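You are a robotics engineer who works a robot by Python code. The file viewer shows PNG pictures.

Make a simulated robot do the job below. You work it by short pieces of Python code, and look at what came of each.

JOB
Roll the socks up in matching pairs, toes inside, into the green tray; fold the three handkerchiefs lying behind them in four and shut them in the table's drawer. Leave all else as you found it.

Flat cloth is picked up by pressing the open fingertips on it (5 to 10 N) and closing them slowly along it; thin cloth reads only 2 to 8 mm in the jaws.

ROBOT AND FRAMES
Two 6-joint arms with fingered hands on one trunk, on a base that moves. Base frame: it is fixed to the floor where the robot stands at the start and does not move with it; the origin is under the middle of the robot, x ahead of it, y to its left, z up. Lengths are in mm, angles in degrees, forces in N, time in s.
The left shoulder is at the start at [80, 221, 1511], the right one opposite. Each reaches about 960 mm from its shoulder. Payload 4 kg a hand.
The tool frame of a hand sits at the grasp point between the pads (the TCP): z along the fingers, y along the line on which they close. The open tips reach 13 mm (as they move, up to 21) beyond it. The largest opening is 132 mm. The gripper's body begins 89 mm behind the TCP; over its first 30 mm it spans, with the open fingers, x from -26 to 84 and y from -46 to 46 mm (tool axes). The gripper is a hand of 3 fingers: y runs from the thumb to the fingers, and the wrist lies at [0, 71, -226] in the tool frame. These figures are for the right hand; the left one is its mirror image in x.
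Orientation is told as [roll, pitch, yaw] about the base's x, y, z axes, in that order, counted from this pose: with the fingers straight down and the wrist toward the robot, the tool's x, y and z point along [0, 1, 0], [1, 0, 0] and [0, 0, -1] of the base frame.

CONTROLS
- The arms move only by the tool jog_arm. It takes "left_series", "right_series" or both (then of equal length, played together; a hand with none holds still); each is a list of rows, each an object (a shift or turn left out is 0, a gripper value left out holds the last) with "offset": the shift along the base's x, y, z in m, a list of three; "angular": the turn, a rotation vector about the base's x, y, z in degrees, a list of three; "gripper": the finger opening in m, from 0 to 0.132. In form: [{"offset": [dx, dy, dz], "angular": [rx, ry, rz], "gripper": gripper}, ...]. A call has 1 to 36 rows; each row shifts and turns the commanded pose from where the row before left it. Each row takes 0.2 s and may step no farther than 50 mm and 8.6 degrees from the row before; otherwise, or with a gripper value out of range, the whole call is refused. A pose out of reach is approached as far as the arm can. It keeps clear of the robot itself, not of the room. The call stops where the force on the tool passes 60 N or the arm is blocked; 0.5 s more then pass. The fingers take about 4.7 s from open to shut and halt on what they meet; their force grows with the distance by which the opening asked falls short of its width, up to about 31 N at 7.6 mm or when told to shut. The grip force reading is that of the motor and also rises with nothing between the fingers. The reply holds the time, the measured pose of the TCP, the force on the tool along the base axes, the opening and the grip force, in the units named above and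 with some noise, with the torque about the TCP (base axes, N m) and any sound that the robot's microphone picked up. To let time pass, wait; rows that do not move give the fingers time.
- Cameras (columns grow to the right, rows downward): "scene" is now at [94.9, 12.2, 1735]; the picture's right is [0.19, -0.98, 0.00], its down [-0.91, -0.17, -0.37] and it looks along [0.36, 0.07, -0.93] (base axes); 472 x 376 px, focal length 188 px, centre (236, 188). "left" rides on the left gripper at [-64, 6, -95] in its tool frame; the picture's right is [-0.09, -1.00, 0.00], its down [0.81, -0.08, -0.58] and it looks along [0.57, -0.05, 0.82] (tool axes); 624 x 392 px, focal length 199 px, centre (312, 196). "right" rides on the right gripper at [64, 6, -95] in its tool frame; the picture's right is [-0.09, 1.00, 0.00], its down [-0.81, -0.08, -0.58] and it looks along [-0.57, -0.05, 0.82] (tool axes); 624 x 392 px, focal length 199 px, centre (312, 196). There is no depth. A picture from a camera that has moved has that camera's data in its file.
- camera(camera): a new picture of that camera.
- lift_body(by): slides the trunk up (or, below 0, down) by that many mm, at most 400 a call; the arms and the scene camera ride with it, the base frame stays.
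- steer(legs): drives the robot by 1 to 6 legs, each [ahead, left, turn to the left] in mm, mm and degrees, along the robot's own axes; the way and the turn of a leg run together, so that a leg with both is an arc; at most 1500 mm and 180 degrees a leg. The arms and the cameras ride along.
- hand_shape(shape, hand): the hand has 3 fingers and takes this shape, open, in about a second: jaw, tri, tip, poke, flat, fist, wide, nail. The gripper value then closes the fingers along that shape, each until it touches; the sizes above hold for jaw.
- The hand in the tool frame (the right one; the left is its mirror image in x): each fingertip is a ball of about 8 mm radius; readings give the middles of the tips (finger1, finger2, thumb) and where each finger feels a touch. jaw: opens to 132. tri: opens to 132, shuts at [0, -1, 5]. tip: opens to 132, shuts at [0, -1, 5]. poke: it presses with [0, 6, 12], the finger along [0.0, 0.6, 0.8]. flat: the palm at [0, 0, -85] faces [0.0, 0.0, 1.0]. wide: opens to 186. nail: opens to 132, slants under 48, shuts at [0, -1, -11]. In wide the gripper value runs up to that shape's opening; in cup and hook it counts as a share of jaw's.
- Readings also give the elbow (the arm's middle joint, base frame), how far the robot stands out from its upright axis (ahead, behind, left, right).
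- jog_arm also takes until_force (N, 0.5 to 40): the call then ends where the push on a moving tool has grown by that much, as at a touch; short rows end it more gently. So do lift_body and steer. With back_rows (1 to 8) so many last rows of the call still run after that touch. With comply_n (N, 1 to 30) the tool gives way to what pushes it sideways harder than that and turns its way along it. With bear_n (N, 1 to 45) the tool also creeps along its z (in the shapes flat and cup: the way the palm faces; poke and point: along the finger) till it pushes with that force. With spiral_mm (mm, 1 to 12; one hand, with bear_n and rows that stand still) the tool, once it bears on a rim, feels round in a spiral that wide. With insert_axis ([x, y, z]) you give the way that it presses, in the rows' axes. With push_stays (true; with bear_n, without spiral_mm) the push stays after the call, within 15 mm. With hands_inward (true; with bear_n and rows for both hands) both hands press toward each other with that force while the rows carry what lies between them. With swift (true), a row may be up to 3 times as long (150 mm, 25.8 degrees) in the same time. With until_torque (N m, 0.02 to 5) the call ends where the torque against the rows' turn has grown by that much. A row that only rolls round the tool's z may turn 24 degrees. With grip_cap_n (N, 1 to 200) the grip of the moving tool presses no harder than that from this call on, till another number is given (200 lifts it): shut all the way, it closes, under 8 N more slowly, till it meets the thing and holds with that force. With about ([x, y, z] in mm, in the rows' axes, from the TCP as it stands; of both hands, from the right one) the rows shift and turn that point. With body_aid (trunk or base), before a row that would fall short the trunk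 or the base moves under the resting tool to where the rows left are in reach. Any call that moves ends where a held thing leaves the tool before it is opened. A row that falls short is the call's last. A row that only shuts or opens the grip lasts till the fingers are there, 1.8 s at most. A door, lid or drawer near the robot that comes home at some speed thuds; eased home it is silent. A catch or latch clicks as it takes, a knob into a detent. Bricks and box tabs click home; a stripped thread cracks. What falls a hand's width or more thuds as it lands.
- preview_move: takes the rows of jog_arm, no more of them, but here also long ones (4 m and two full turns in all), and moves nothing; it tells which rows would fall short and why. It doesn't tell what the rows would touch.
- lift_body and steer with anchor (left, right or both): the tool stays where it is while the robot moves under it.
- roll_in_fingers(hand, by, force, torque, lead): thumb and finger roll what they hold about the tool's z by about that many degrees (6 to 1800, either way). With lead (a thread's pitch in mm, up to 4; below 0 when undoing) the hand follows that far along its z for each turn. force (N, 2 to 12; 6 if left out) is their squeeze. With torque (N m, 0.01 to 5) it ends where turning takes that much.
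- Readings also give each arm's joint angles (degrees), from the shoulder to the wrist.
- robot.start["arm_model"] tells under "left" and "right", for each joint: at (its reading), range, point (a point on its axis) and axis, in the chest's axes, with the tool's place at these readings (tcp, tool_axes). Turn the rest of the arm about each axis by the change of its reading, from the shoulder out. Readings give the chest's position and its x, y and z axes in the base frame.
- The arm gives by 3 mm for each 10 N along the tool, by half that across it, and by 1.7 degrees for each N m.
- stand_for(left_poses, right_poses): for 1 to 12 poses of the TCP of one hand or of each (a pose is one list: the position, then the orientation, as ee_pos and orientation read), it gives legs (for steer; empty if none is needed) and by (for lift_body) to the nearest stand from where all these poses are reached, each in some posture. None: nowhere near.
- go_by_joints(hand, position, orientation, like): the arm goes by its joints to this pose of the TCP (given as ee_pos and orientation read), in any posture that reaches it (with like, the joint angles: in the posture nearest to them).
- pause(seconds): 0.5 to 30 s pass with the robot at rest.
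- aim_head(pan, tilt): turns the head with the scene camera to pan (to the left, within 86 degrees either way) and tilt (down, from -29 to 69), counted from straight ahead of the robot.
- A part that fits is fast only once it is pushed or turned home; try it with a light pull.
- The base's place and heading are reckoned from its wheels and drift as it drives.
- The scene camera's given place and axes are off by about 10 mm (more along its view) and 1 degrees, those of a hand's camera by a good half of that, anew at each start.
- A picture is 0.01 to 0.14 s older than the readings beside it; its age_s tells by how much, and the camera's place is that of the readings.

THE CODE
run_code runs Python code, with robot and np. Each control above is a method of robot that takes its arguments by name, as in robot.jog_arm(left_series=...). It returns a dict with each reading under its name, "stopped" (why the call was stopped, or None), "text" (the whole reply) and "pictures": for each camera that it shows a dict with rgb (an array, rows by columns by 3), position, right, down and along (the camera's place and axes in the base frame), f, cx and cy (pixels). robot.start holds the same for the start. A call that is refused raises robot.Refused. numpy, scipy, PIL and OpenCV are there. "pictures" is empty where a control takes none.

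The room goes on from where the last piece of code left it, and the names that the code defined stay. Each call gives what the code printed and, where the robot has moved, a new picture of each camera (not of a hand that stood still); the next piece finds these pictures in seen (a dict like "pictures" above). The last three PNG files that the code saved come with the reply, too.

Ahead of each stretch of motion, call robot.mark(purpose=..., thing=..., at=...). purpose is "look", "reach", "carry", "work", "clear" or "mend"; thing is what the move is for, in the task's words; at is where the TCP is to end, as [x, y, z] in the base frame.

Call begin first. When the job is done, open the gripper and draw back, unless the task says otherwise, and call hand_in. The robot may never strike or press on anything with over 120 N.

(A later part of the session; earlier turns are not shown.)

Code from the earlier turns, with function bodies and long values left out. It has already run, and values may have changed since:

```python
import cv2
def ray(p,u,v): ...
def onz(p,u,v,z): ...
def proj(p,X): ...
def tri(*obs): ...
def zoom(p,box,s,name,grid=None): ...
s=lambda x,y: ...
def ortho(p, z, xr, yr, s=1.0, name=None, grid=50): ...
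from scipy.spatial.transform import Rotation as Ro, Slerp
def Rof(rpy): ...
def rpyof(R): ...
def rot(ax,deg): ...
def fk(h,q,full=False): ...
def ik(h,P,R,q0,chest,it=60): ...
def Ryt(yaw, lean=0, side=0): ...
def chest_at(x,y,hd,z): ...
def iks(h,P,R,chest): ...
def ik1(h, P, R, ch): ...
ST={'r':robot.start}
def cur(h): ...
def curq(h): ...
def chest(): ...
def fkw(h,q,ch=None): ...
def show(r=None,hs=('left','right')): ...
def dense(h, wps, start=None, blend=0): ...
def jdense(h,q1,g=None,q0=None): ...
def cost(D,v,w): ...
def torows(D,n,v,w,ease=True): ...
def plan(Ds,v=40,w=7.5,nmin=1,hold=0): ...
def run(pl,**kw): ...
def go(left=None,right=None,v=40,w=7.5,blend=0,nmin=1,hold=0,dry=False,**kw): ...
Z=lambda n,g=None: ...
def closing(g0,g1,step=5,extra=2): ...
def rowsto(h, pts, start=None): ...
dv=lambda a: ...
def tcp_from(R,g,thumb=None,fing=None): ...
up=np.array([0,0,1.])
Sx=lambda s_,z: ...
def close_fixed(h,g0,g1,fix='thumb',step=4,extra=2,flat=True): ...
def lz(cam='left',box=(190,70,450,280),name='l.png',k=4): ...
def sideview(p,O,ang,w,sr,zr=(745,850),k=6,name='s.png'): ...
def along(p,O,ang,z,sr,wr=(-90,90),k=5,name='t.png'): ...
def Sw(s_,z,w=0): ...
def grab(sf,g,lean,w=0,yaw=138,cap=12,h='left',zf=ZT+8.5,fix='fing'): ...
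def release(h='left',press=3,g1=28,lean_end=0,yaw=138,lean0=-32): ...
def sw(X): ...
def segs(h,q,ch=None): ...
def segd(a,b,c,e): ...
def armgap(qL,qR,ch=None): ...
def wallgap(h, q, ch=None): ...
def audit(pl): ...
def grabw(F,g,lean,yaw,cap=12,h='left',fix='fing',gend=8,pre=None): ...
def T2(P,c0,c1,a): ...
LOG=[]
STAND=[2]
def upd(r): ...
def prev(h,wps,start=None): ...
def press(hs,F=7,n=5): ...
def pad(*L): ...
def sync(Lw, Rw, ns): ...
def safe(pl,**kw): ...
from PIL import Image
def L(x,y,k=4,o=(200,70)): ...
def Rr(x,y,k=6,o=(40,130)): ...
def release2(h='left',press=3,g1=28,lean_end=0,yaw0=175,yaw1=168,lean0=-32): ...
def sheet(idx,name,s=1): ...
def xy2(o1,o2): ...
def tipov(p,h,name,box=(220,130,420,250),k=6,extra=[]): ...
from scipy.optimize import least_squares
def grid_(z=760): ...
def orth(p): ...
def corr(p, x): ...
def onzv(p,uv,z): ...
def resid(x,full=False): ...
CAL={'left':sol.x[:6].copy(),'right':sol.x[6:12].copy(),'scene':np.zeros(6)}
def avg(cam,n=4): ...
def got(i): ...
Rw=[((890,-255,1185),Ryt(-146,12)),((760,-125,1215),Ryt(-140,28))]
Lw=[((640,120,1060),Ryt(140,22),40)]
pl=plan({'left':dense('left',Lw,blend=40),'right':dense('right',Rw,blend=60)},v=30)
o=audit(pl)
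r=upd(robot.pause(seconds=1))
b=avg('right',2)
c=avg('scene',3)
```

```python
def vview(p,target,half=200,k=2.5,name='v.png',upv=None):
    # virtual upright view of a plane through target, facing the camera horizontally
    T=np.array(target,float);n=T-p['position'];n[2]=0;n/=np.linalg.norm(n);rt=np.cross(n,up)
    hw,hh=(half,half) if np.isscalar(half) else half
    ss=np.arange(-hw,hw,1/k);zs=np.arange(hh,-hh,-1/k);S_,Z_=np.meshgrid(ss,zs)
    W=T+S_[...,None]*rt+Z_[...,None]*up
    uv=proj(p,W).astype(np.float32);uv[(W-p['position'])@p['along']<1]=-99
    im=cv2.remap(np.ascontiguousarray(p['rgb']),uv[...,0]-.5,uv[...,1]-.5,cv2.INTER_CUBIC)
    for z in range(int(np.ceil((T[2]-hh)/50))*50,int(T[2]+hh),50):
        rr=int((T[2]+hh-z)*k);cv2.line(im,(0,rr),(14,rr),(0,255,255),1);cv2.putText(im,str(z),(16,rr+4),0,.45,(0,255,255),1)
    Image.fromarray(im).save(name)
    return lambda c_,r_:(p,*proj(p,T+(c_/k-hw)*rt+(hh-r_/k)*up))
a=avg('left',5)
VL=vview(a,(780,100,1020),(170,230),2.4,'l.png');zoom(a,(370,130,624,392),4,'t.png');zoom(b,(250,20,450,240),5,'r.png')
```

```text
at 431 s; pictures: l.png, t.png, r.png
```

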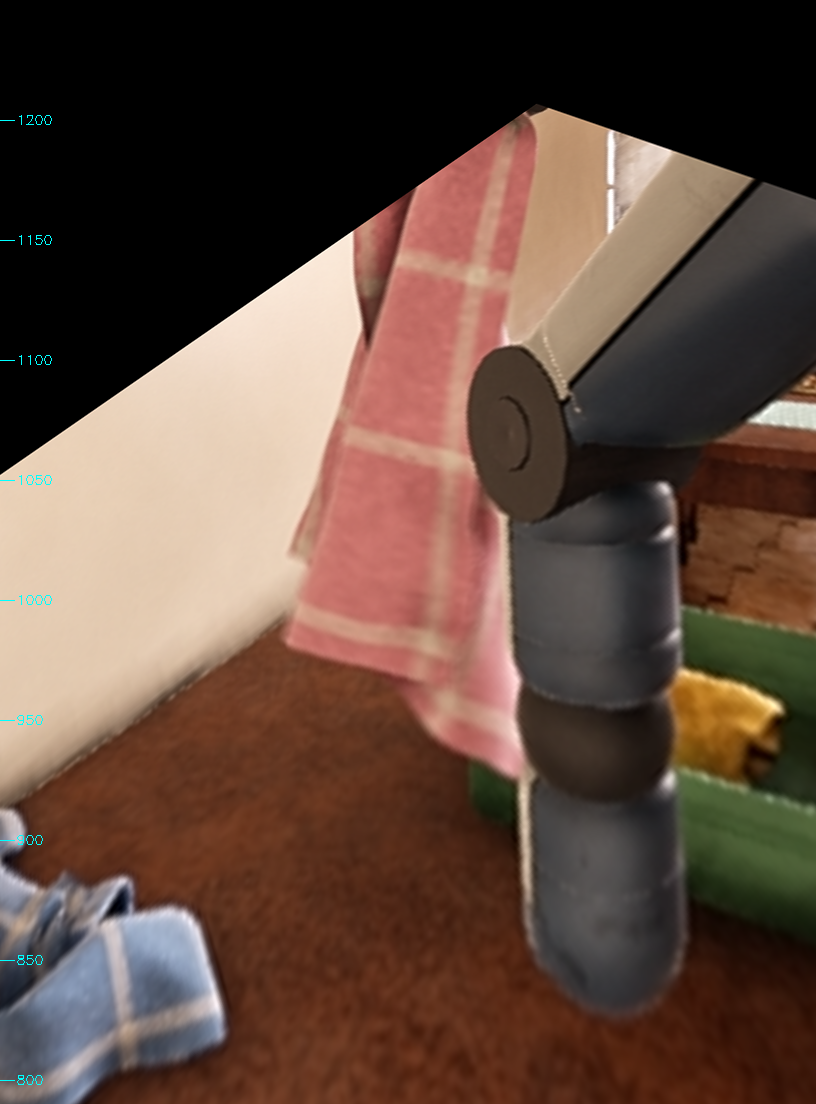

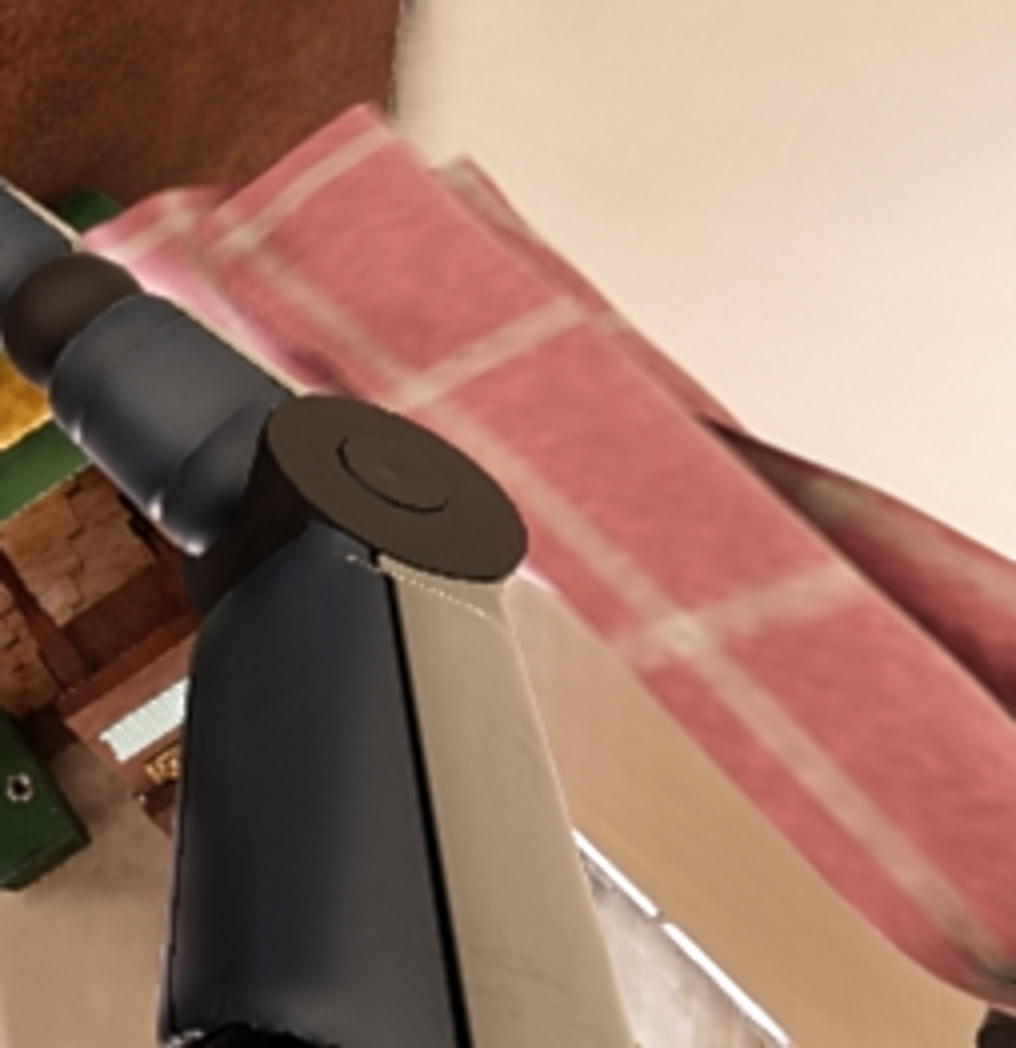

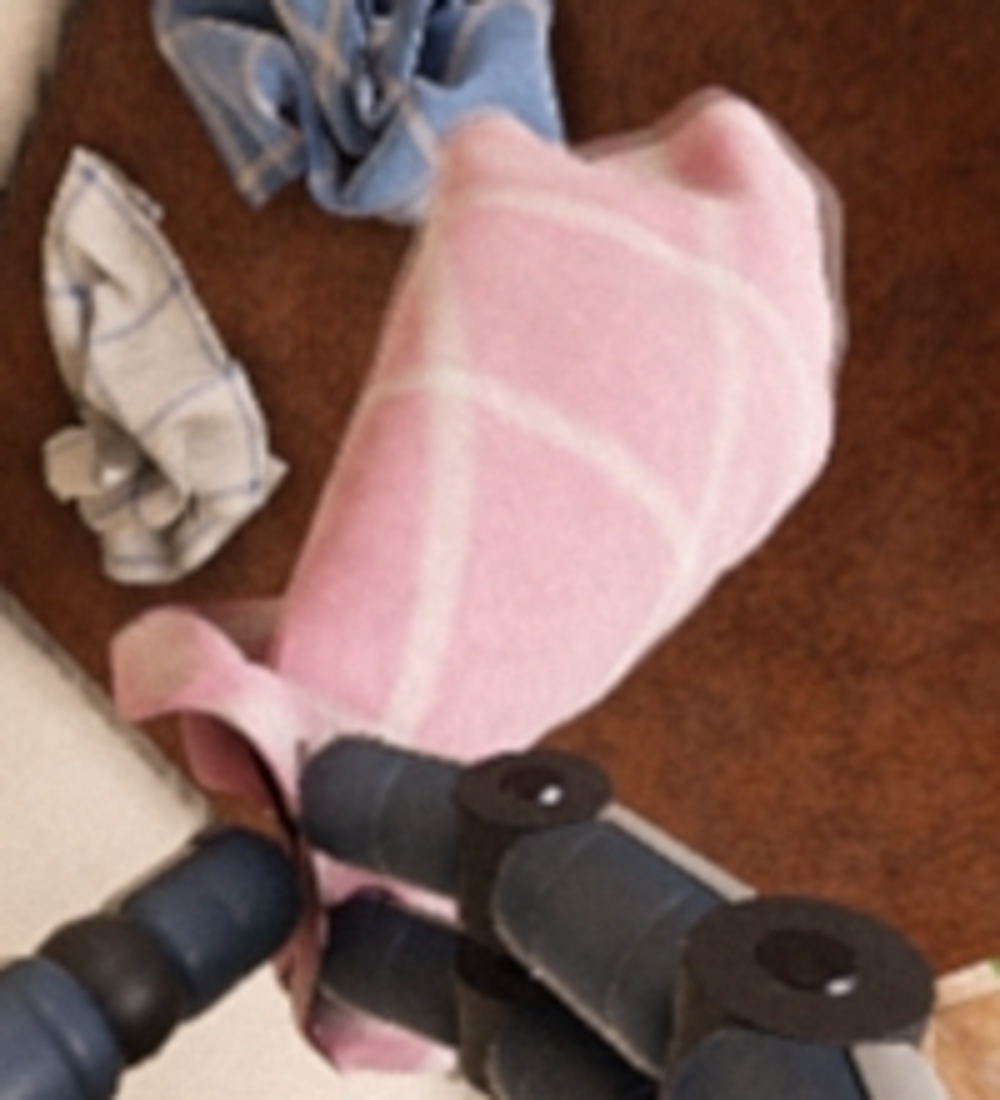

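```python
def ikc(h,P,R,ch=None,q0=None,n=12):
    # follow from the present posture
    P0,R0_=cur(h);q=curq(h) if q0 is None else q0;rv=Ro.from_matrix(R@R0_.T).as_rotvec();mm=999;okk=True
    for t in np.linspace(0,1,n+1)[1:]:
        q,ok,m=ik(h,P0+(np.array(P,float)-P0)*t,Ro.from_rotvec(rv*t).as_matrix()@R0_,q,ch or chest());mm=min(mm,m);okk&=bool(ok)
    return q.round().astype(int).tolist(),okk,round(mm)
for yaw,lean,side in[(-90,20,-20),(-80,15,-25),(-70,10,-30),(-50,0,-30)]:
    R=Ryt(yaw,lean,side);print('R',yaw,lean,side,ikc('right',(770,70,1215),R),(R@[0,71,-226]).round())
for yaw,lean,side in[(165,0,-60),(180,0,-80),(200,0,-80),(160,0,-80),(220,0,-80)]:
    R=Ryt(yaw,lean,side);print('L',yaw,lean,side,ikc('left',(740,230,1000),R),(R@[0,71,-226]).round())
```

```text
R -90 20 -20 ([-1, 34, 0, 107, 67, -108, 117], True, 7) [ -64. -144.  177.]
R -80 15 -25 ([-2, 35, 0, 106, 68, -113, 108], True, 2) [ -61. -140.  181.]
R -70 10 -30 ([-2, 35, 0, 106, 68, -115, 99], False, 0) [ -61. -139.  182.]
R -50 0 -30 ([-3, 39, 0, 102, 68, -115, 87], False, 0) [ -41. -127.  196.]
L 165 0 -60 ([10, 13, 0, 89, 61, -72, 172], False, 0) [-18. 207. 113.]
L 180 0 -80 ([12, 4, 0, 88, 80, -57, 172], False, 0) [-71. 223.  39.]
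L 200 0 -80 ([8, -7, 0, 100, 71, -34, 172], False, 0) [-143.  185.   39.]
L 160 0 -80 ([12, 18, 0, 70, 83, -76, 172], False, 0) [  9. 233.  39.]
L 220 0 -80 ([3, -13, 0, 114, 23, -19, 172], False, 0) [-197.  125.   39.]
at 431 s; pictures: none, as the robot has not moved
```

```python
def Rzy(z,y):
    z=np.array(z,float);z/=np.linalg.norm(z);y=np.array(y,float);y=y-z*(y@z);y/=np.linalg.norm(y);return np.c_[np.cross(y,z),y,z]
def dir3(az,el): return dv(az)*np.cos(np.radians(el))+up*np.sin(np.radians(el))
for az in(-45,-70,-90,-110):
  for el in(-10,-35):
    for roll in(-30,0,30):
        R=Rzy(dir3(az,el),dir3(az-90,roll));P=np.array([790,150,1000.])
        print(az,el,roll,ikc('left',P,R),(P+R@[0,71,-226]).round())
```

```text
-45 -10 -30 ([-15, -4, 0, 94, 164, -15, 20], False, 0) [ 585.  268. 1005.]
-45 -10 0 ([-15, 2, 0, 117, -25, -40, 172], False, 0) [ 582.  257. 1039.]
-45 -10 30 ([-5, 10, 0, 111, -4, -57, 172], False, 0) [ 593.  259. 1074.]
-45 -35 -30 ([-19, 5, 0, 112, -24, -42, 172], False, 0) [ 601.  248. 1105.]
-45 -35 0 ([-18, 14, 0, 109, -24, -63, 172], False, 0) [ 609.  231. 1130.]
-45 -35 30 ([-12, 23, 0, 102, -18, -79, 172], False, 0) [ 626.  223. 1154.]
-70 -10 -30 ([-3, 3, 0, 84, 118, -30, 124], True, 13) [ 654.  344. 1005.]
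-70 -10 0 ([-3, 2, 0, 91, 63, -23, 172], False, 0) [ 647.  335. 1039.]
-70 -10 30 ([2, 10, 0, 92, 35, -48, 172], False, 0) [ 658.  332. 1074.]
-70 -35 -30 ([-6, 4, 0, 99, 41, -33, 172], False, 0) [ 660.  318. 1105.]
-70 -35 0 ([-7, 10, 0, 102, 14, -50, 172], False, 0) [ 660.  300. 1130.]
-70 -35 30 ([-6, 19, 0, 97, 6, -69, 172], False, 0) [ 672.  286. 1154.]
-90 -10 -30 ([2, 15, 0, 69, 108, -55, 134], True, 13) [ 728.  379. 1005.]
-90 -10 0 ([2, 12, 0, 78, 79, -46, 172], False, 0) [ 719.  373. 1039.]
-90 -10 30 ([3, 18, 0, 77, 54, -57, 172], False, 0) [ 728.  366. 1074.]
-90 -35 -30 ([-1, 13, 0, 87, 65, -52, 163], True, 8) [ 726.  353. 1105.]
-90 -35 0 ([-3, 14, 0, 91, 41, -54, 172], False, 0) [ 719.  335. 1130.]
-90 -35 30 ([-3, 21, 0, 88, 24, -67, 172], False, 0) [ 726.  318. 1154.]
-110 -10 -30 ([4, 32, 0, 42, 105, -77, 131], True, 14) [ 810.  386. 1005.]
-110 -10 0 ([3, 27, 0, 56, 85, -67, 169], False, 0) [ 799.  383. 1039.]
-110 -10 30 ([3, 30, 0, 58, 63, -70, 172], False, 0) [ 806.  375. 1074.]
-110 -35 -30 ([1, 25, 0, 70, 75, -71, 149], True, 13) [ 799.  362. 1105.]
-110 -35 0 ([-1, 24, 0, 77, 56, -67, 172], False, 0) [ 787.  348. 1130.]
-110 -35 30 ([-2, 27, 0, 76, 38, -72, 172], False, 0) [ 787.  330. 1154.]
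at 431 s; pictures: none, as the robot has not moved
```

```python
robot.mark(purpose='reach',thing='pink handkerchief',at=[780,110,930])
RL=Rzy(dir3(-85,-10),dir3(-175,-14));RR=Ryt(-85,12,-18)
Lw=[((700,290,1000),Ryt(150,10,-35),40),((765,225,940),RL,40)]
Rw=[((765,30,1150),RR)]
print(ikc('right',*Rw[0]),ikc('left',Lw[1][0],RL))
pl=plan({'left':dense('left',Lw,blend=40),'right':dense('right',Rw)},v=25,w=5.5)
r=safe(pl);show(r)
r=upd(robot.pause(seconds=1.5))
b=avg('right',1);a=avg('left',1);c=avg('scene',2);zoom(c,(210,60,330,180),8,'s.png');VL=vview(a,(770,80,960),(150,220),2.4,'l.png')
```

```text
([1, 31, 0, 104, 62, -113, 107], True, 2) ([11, 8, 0, 70, 100, -53, 147], True, 13)
plan right n 17 margin 2 bad rows [] [   1.   31.    0.  104.   62. -113.  107.]
rows 17 min arm gap 229 (row 2), wall gap 61, min z L 940 R 1150
t 435.1 stopped None
  left [765.0, 225.1, 939.4] [79.8, 13.5, -177.3] F [2.2, -2.4, 0.6] gap 39.6 gf 0.0 q [11, 7, 0, 71, 100, -53, 148]
  right [765.2, 29.6, 1150.1] [18.5, 11.5, -81.0] F [-1.2, 0.3, 0.9] gap 6.6 gf 14.6 q [1, 30, 0, 105, 62, -113, 107]
at 437 s; pictures: scene, right, left, s.png, l.png
```

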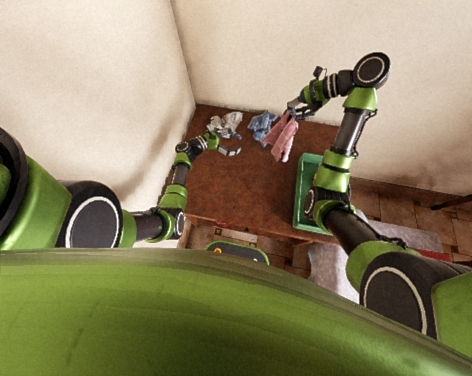

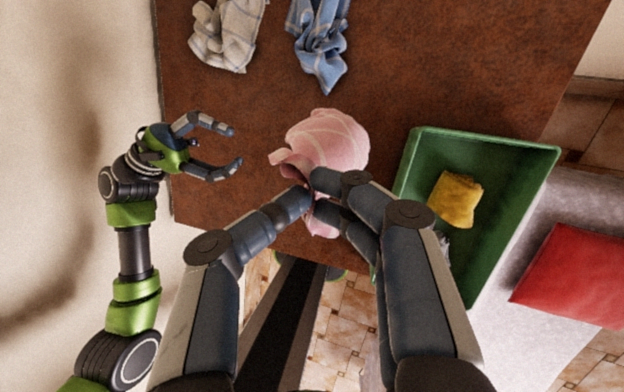

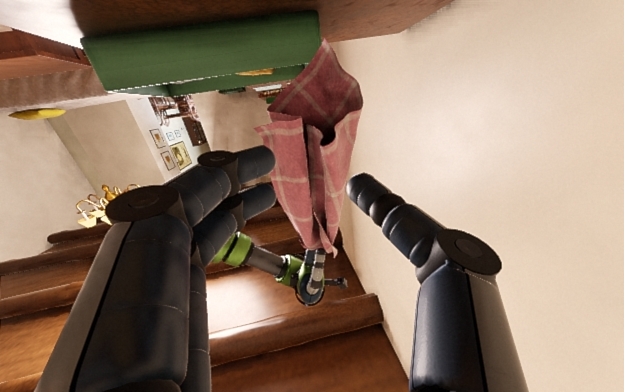

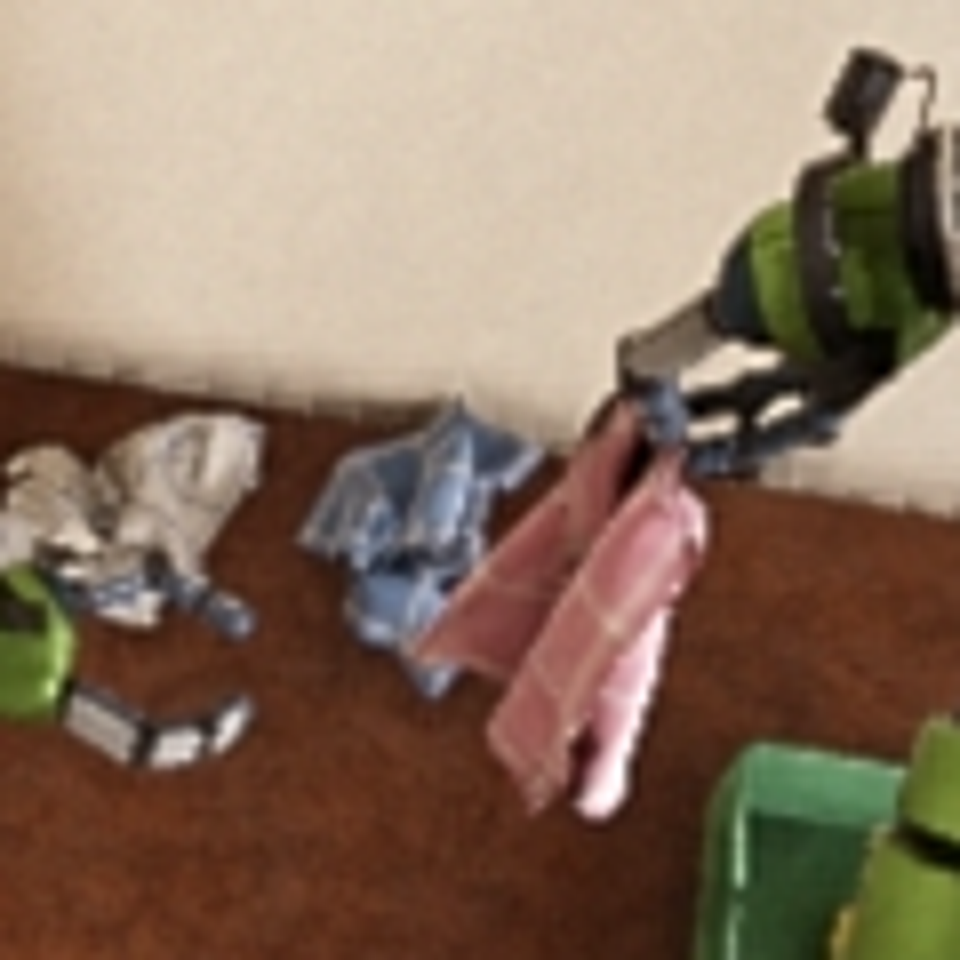

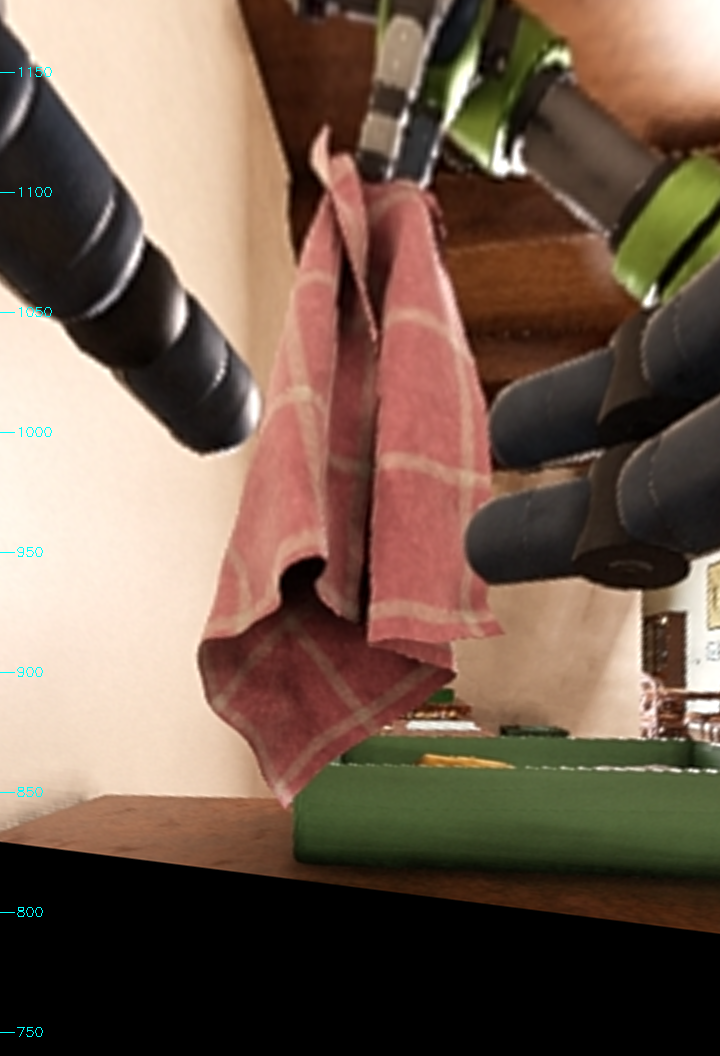

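```python
print([(i,p['t']) for i,p in enumerate(LOG) if p['cam']=='scene'][-14:], a['id'],b['id'],c['id'])
b106=got(106);a107=got(107)
print(onz(b106,110,0.5,760).round(), tri((a107,438,124),(got(b['id']),325,96)))
zoom(LOG[c['id']],(225,125,255,160),28,'s.png');zoom(LOG[c['id']],(262,100,312,170),14,'t.png')
P,R=cur('left');print([proj(c,P+R@np.array(t)).round(1) for t in ST['r']['left_fingertips']])
P,R=cur('right');print([proj(c,P+R@np.array(t)).round(1) for t in ST['r']['right_fingertips']])
```

```text
[(83, 325.8), (86, 333.6), (88, 339.4), (90, 342.0), (93, 347.4), (94, 347.4), (96, 351.0), (99, 357.0), (101, 362.7), (103, 369.0), (105, 377.6), (117, 417.9), (120, 426.9), (124, 436.6)] 123 122 124
[1091. -336.  760.] (array([880.31668753,  92.05111321, 766.9718974 ]), [0.1315694944129634, 0.13156949441278445])
[array([239.8, 149.6]), array([240.9, 147.7]), array([240.5, 136.6])]
[array([298.3, 108.4]), array([298.2, 115. ]), array([294.5, 111. ])]
at 437 s; pictures: s.png, t.png
```

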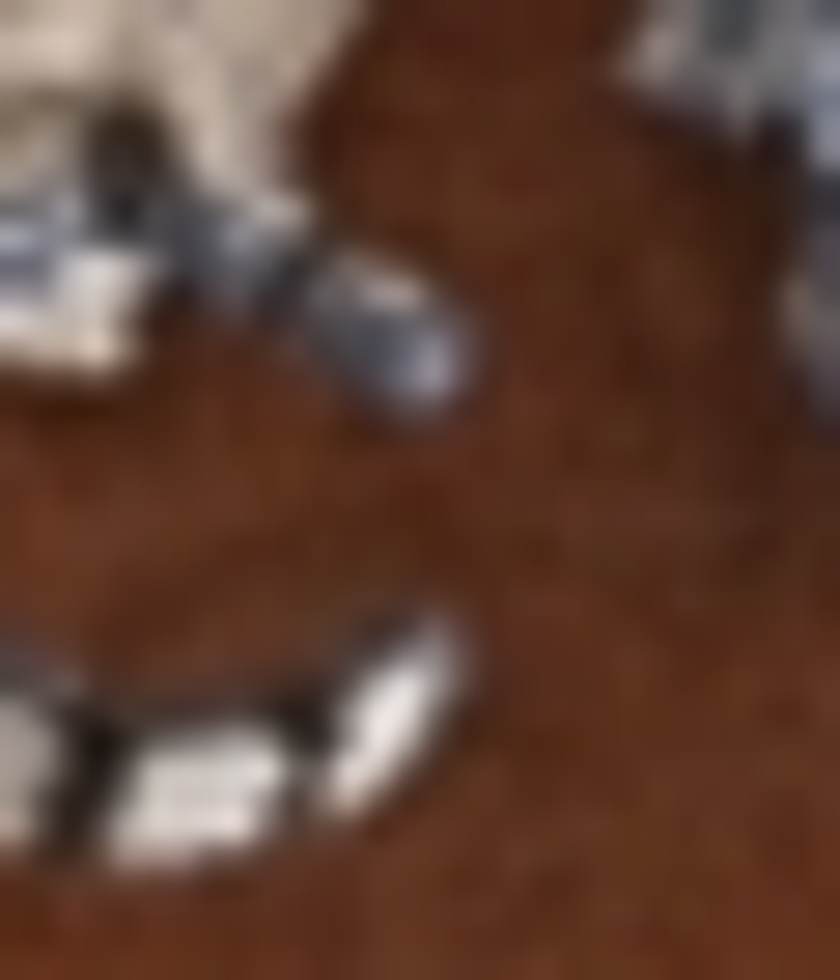

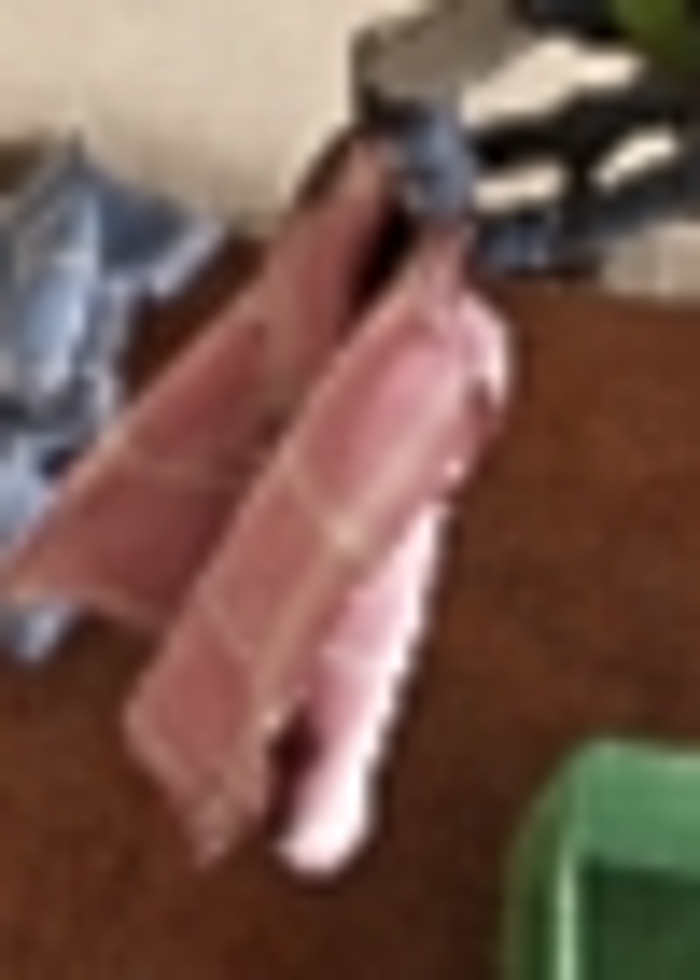

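```python
PL,RL_=cur('left');PR,RR_=cur('right')
obs=[(124,PL+RL_@np.array(ST['r']['left_fingertips'][2]),(240,137.9)),(124,PR+RR_@np.array(ST['r']['right_fingertips'][2]),(293.4,112.6)),
     (124,(880,92,767),(264.1,147.6)),(94,(880,92,767),(228.3,127)),(94,(926,-309,762),(306.6,128.2)),(94,(1086,-362,760),(315,106.3))]
def rs(x): return np.r_[np.concatenate([proj(corr(LOG[i],x),np.array(X,float))-uv for i,X,uv in obs])/.4,x[:3]/[8,8,14],x[3:]/1]
s2=least_squares(rs,np.zeros(6));print(s2.x.round(2),(rs(s2.x)[:12]*.4).round(1));CAL['scene']=s2.x
c=got(124)
C2=tri(VL(503,632),(c,262+208/14,100+868/14));print('tip',C2)
print('fold',tri(VL(370,643),(c,262+125/14,100+722/14)))
print('cross',tri(VL(465,478),(c,262+265/14,100+665/14)))
print('cross2',tri(VL(462,340),(c,262+345/14,100+540/14)))
print('fold far',tri(VL(322,560),(c,262+5/14,100+595/14)))
```

```text
[ 8.19  8.61  3.49  0.92  0.01 -1.22] [-0.2 -0.1  0.3  0.3 -0.3  0.1  0.3  0.2 -0.2 -0.2  0.  -0.3]
tip (array([702.95242697,  45.61186002, 919.08278184]), [0.3190795443231183, 0.3190795443228726])
fold (array([763.60574906,  72.92141397, 910.95126636]), [2.756884408970152, 2.7568844089699])
cross (array([723.83010583,  45.24778626, 994.32732878]), [3.4376591631636715, 3.437659163163262])
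cross2 (array([ 721.89197561,   38.49930023, 1061.92276124]), [0.551096778507666, 0.5510967785076856])
fold far (array([783.47548651, 118.10987712, 939.77361533]), [1.1663325867535381, 1.1663325867535133])
at 437 s; pictures: none, as the robot has not moved
```

```python
RL=Rzy(dir3(-26,-8),dir3(64,8));PLt=np.array([680,160,935.])
for q0 in([-20,0,0,90,-70,-60,60],[-20,0,0,90,90,-60,0],[-20,0,0,90,-90,-60,90]):
    q,ok,m=ik('left',PLt,RL,q0,chest());print(q.round(),ok,m)
print(ikc('left',PLt,RL,n=40));print(ikc('right',(790,60,1150),Ryt(-135,22)))
q,ok,m=ik('left',PLt,RL,[-20,0,0,90,90,-60,0],chest())
D=jdense('left',q,40);print(D[0][::20].round())
```

```text
[-13. -17.   0.  98.  83. -47.  -3.] True 49.17793351372789
[-13. -17.   0.  98.  83. -47.  -3.] True 49.17648542106291
[-13. -17.   0.  98.  83. -47.  -3.] True 49.17750139112836
([-13, -17, 0, 98, 83, -47, -3], True, 28)
([-4, 26, 0, 110, 40, -85, 150], True, 5)
[[765. 225. 940.]
 [751. 212. 909.]
 [740. 204. 884.]
 [733. 200. 865.]
 [729. 199. 854.]
 [726. 198. 850.]
 [724. 196. 855.]
 [720. 192. 868.]
 [712. 184. 886.]
 [700. 173. 909.]]
at 437 s; pictures: none, as the robot has not moved
```

```python
pl=plan({'left':dense('left',[(PLt,RL,40)]),'right':dense('right',[((790,55,1152),Ryt(-135,22))])},v=25,w=8)
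r=safe(pl);show(r)
r=upd(robot.pause(seconds=1))
a=avg('left',1);c=avg('scene',2);zoom(c,(225,85,315,175),11,'s.png');VL=vview(a,(790,90,980),(150,190),2.8,'l.png')
```

```text
plan right n 22 margin 3 bad rows [] [ -4.  26.   0. 110.  40. -85. 149.]
rows 22 min arm gap 202 (row 13), wall gap 82, min z L 935 R 1150
t 441.7 stopped None
  left [678.6, 159.4, 935.1] [-81.8, -8.1, 62.8] F [4.2, 0.8, 0.1] gap 39.6 gf 0.0 q [-14, -17, 0, 98, 82, -47, -2]
  right [790.2, 54.2, 1151.9] [0.1, 22.0, -135.2] F [-1.4, 0.6, 0.7] gap 6.6 gf 15.1 q [-4, 26, 0, 111, 40, -86, 150]
at 443 s; pictures: scene, right, left, s.png, l.png
```

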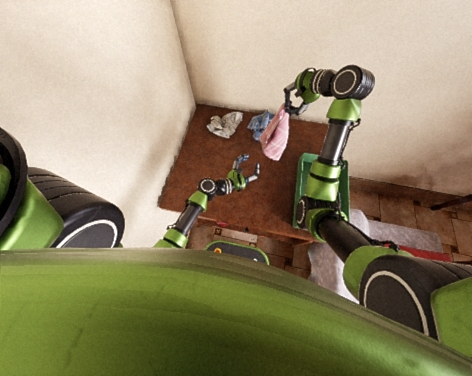

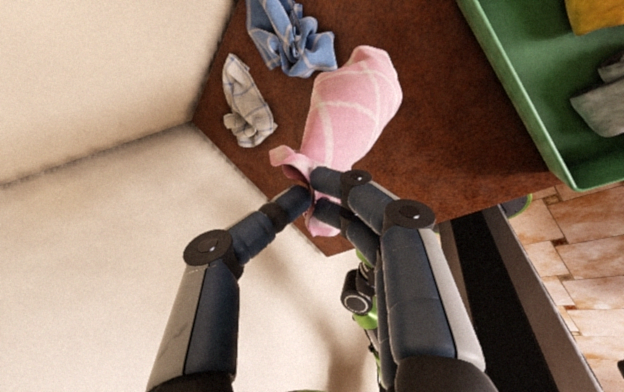

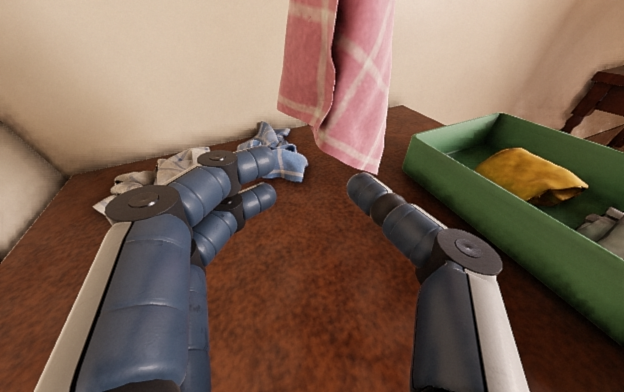

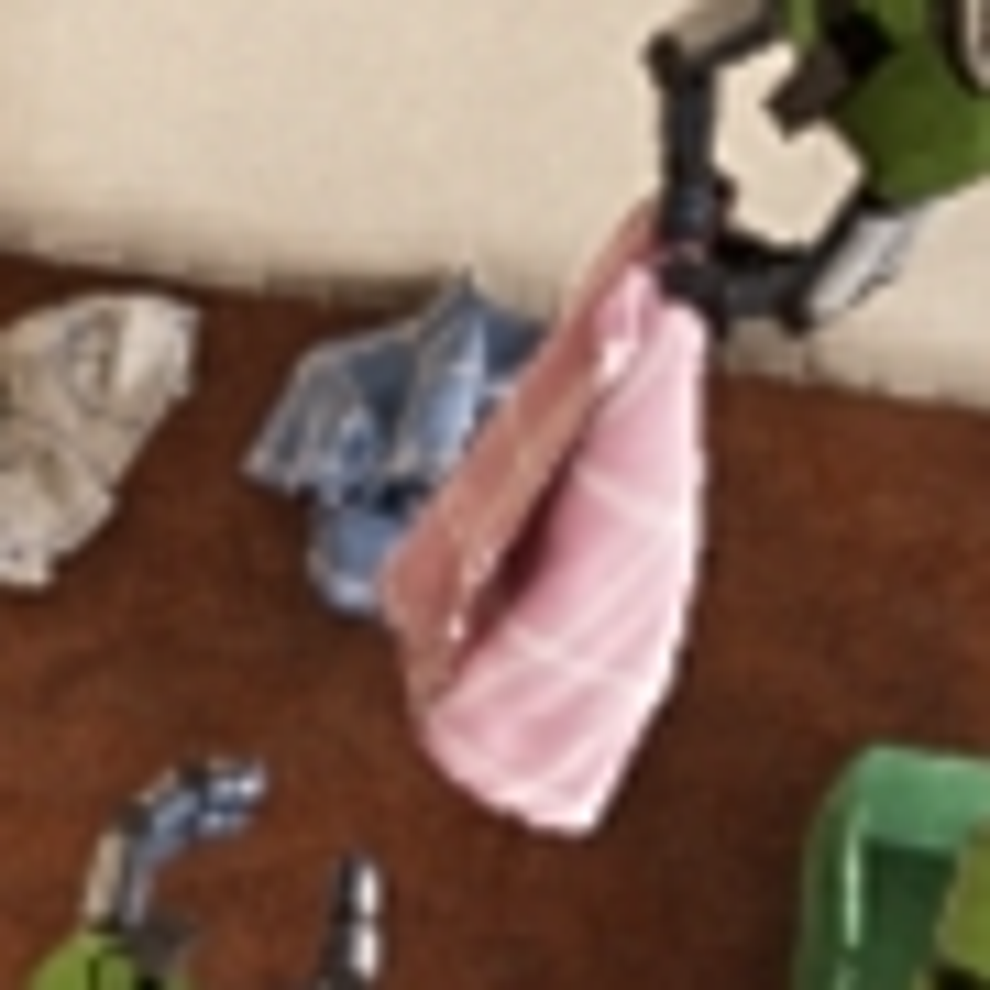

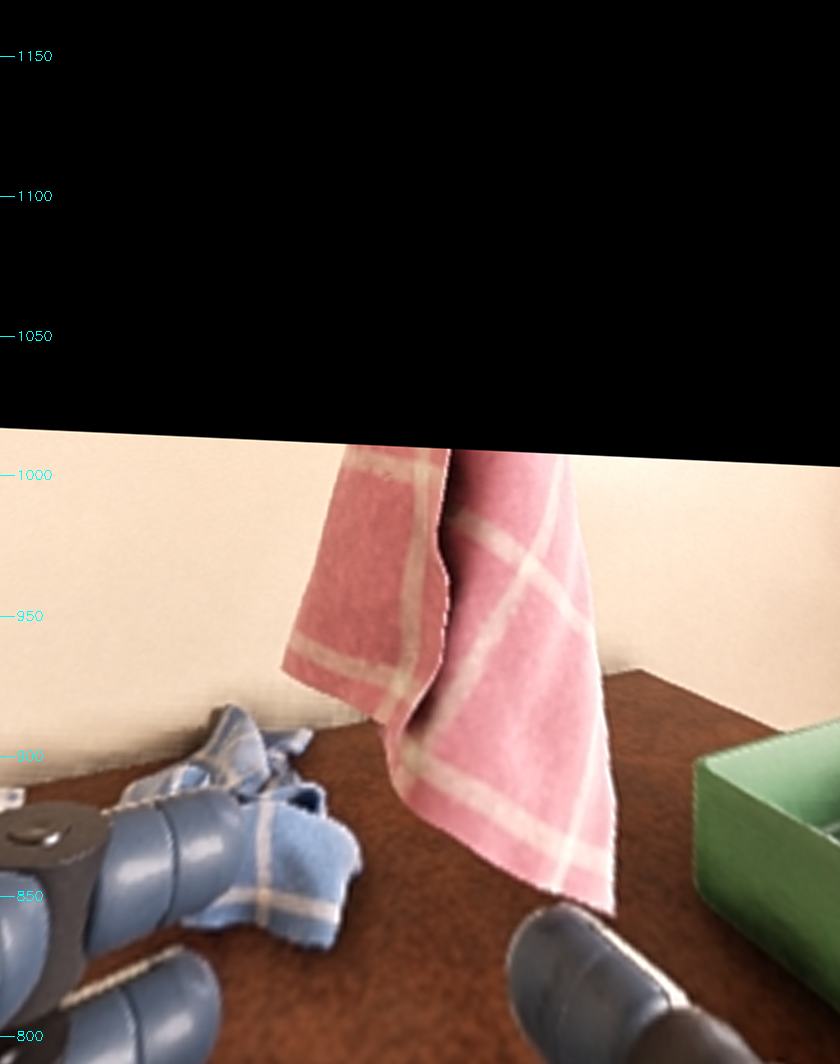

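```python
S=lambda x,y:(c,225+x/11,85+y/11)
print('tip',tri(VL(400,735),S(432,712)))
print('fold',tri(VL(283,668),S(382,590)))
print('edge',tri(VL(443,650),S(458,630)))
print('cross',tri(VL(422,470),S(478,545)))
zoom(a,(260,0,400,180),6,'l.png')
```

```text
tip (array([761.90286425, 108.2937722 , 921.86514639]), [3.891931925898554, 3.89193192589873])
fold (array([811.42591511, 132.03241662, 931.85202138]), [1.3783230816885563, 1.378323081688607])
edge (array([778.82273142,  94.59388143, 944.47494432]), [6.801983032960302, 6.801983032960255])
cross (array([ 778.83938002,   98.4897966 , 1003.24943368]), [2.7815086453410425, 2.781508645341042])
at 443 s; pictures: l.png
```

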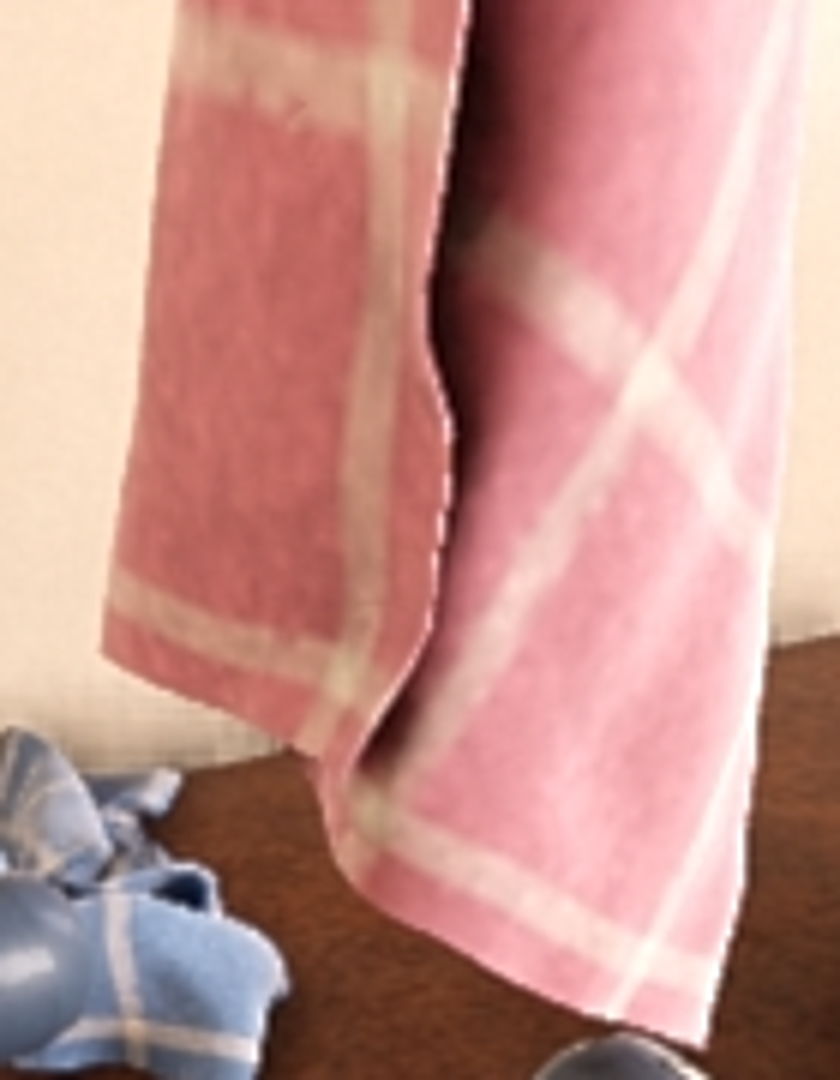

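```python
RL=Rzy(dir3(-3,-6),dir3(87,8))
pl=plan({'left':dense('left',[((735,108,938),RL,34)])},v=20,w=6)
r=safe(pl);show(r,['left'])
a=avg('left',1);c=avg('scene',2);zoom(c,(225,85,315,175),11,'s.png');tipov(a,'left','l.png',box=(220,30,420,250),k=5,extra=[(763,108,922),(811,132,932)])
```

```text
rows 5 min arm gap 157 (row 4), wall gap 131, min z L 936 R 1152
t 444.5 stopped None
  left [735.2, 108.7, 937.5] [-84.2, -7.9, 86.2] F [2.8, 1.7, 0.0] gap 33.2 gf 0.1 q [-35, -6, 0, 88, 72, -3, 15]
at 444 s; pictures: scene, left, s.png, l.png
```

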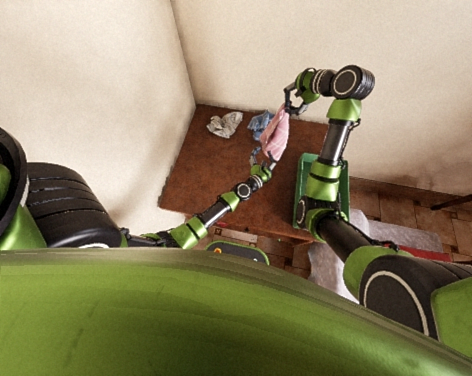

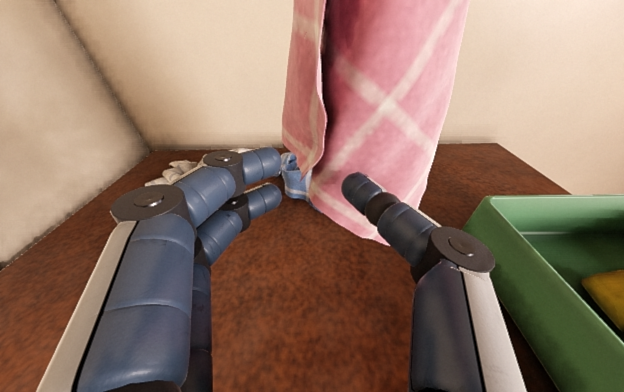

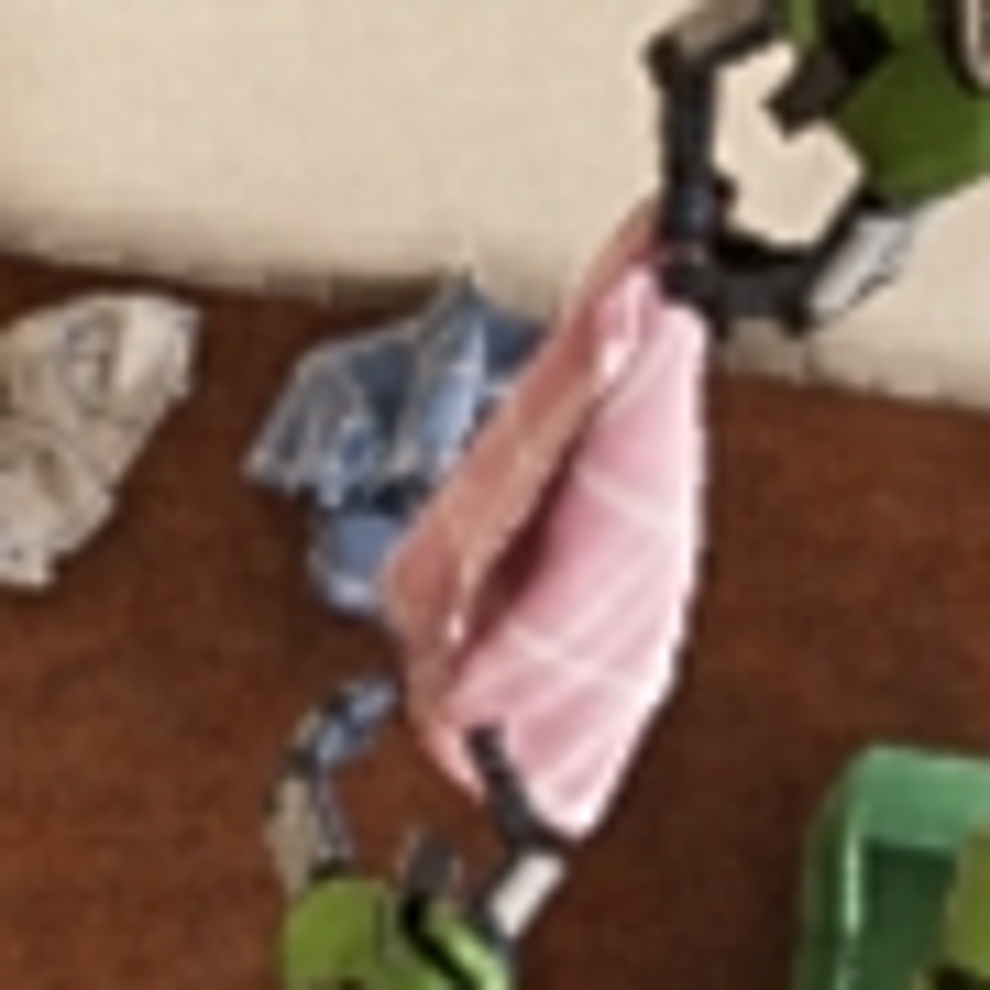

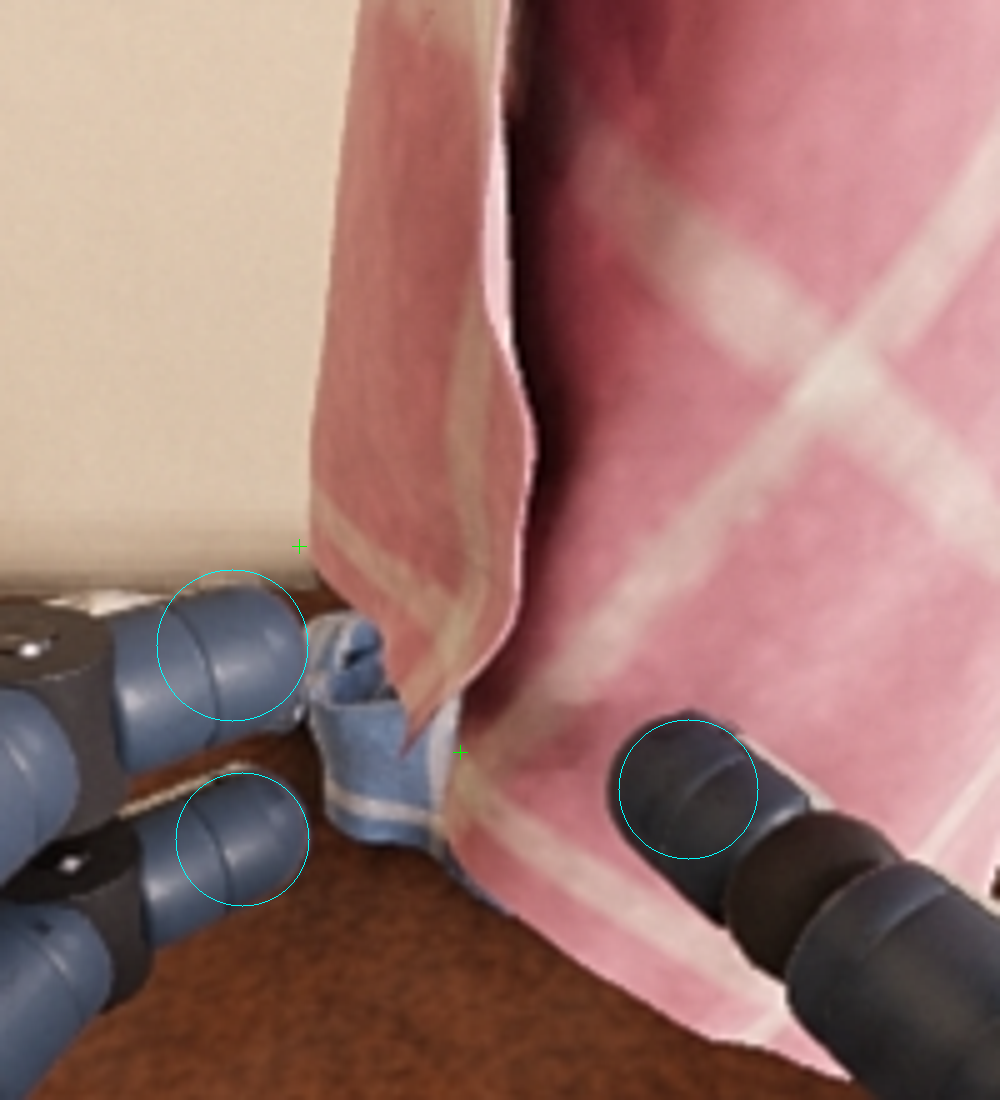

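```python
ap=[got(i) for i,p in enumerate(LOG) if p['cam']=='left'][-2]
A1=lambda x,y:(ap,260+x/6,y/6);A2=lambda x,y:(a,220+x/5,30+y/5)
for n,p1,p2 in[('tip',(335,800),(403,755)),('bulge',(450,440),(535,450)),('knee',(430,630),(517,620)),('cross',(345,685),(462,620)),('fold',(103,655),(315,570)),('body cross',(650,365),(840,380))]:
    print(n,tri(A1(*p1),A2(*p2)))
```

```text
tip (array([761.35057645, 115.67147336, 922.39683668]), [0.9388121197881881, 0.9388121197883941])
bulge (array([755.85899598,  98.95201622, 967.67104894]), [1.3196674246583981, 1.3196674246587445])
knee (array([758.50179418, 100.34242128, 944.79191934]), [0.010592796745650019, 0.010592796745771644])
cross (array([776.07596133, 106.0288042 , 933.79858079]), [1.4923552888527676, 1.4923552888527243])
fold (array([817.23223277, 131.31897701, 927.1834661 ]), [2.57264362741627, 2.5726436274162783])
body cross (array([756.68558788,  67.26857506, 972.28960627]), [1.0843916762540278, 1.084391676254238])
at 444 s; pictures: none, as the robot has not moved
```

```python
RL=Rzy(dir3(-10,-6),dir3(80,6))
print(ikc('left',(771,106,940),RL))
r=go(left=[((771,106,940),RL,34)],v=12,w=3);show(r,['left'])
a0=avg('left',1)
r=upd(robot.jog_arm(left_series=closing(34,0,6,2),grip_cap_n=15));show(r,['left']);print(r['left_fingertips'])
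a=avg('left',1);zoom(a0,(220,30,420,250),5,'t.png');zoom(a,(220,30,420,250),5,'l.png')
```

```text
([-27, -2, 0, 84, 89, -18, -3], True, 60)
t 445.8 stopped None
  left [770.7, 105.6, 940.7] [-84.0, -6.2, 79.6] F [3.4, 1.3, -0.4] gap 33.4 gf 0.0 q [-27, -3, 0, 84, 88, -17, -2]
t 449.2 stopped None
  left [770.9, 105.6, 940.7] [-84.0, -6.1, 79.6] F [3.4, 1.3, 0.0] gap 6.2 gf 15.1 q [-27, -3, 0, 84, 88, -17, -2]
[[-12.1, 6.5, 2.9], [11.2, 7.2, 2.5], [0.1, -4.2, 0.7]]
at 449 s; pictures: scene, left, t.png, l.png
```

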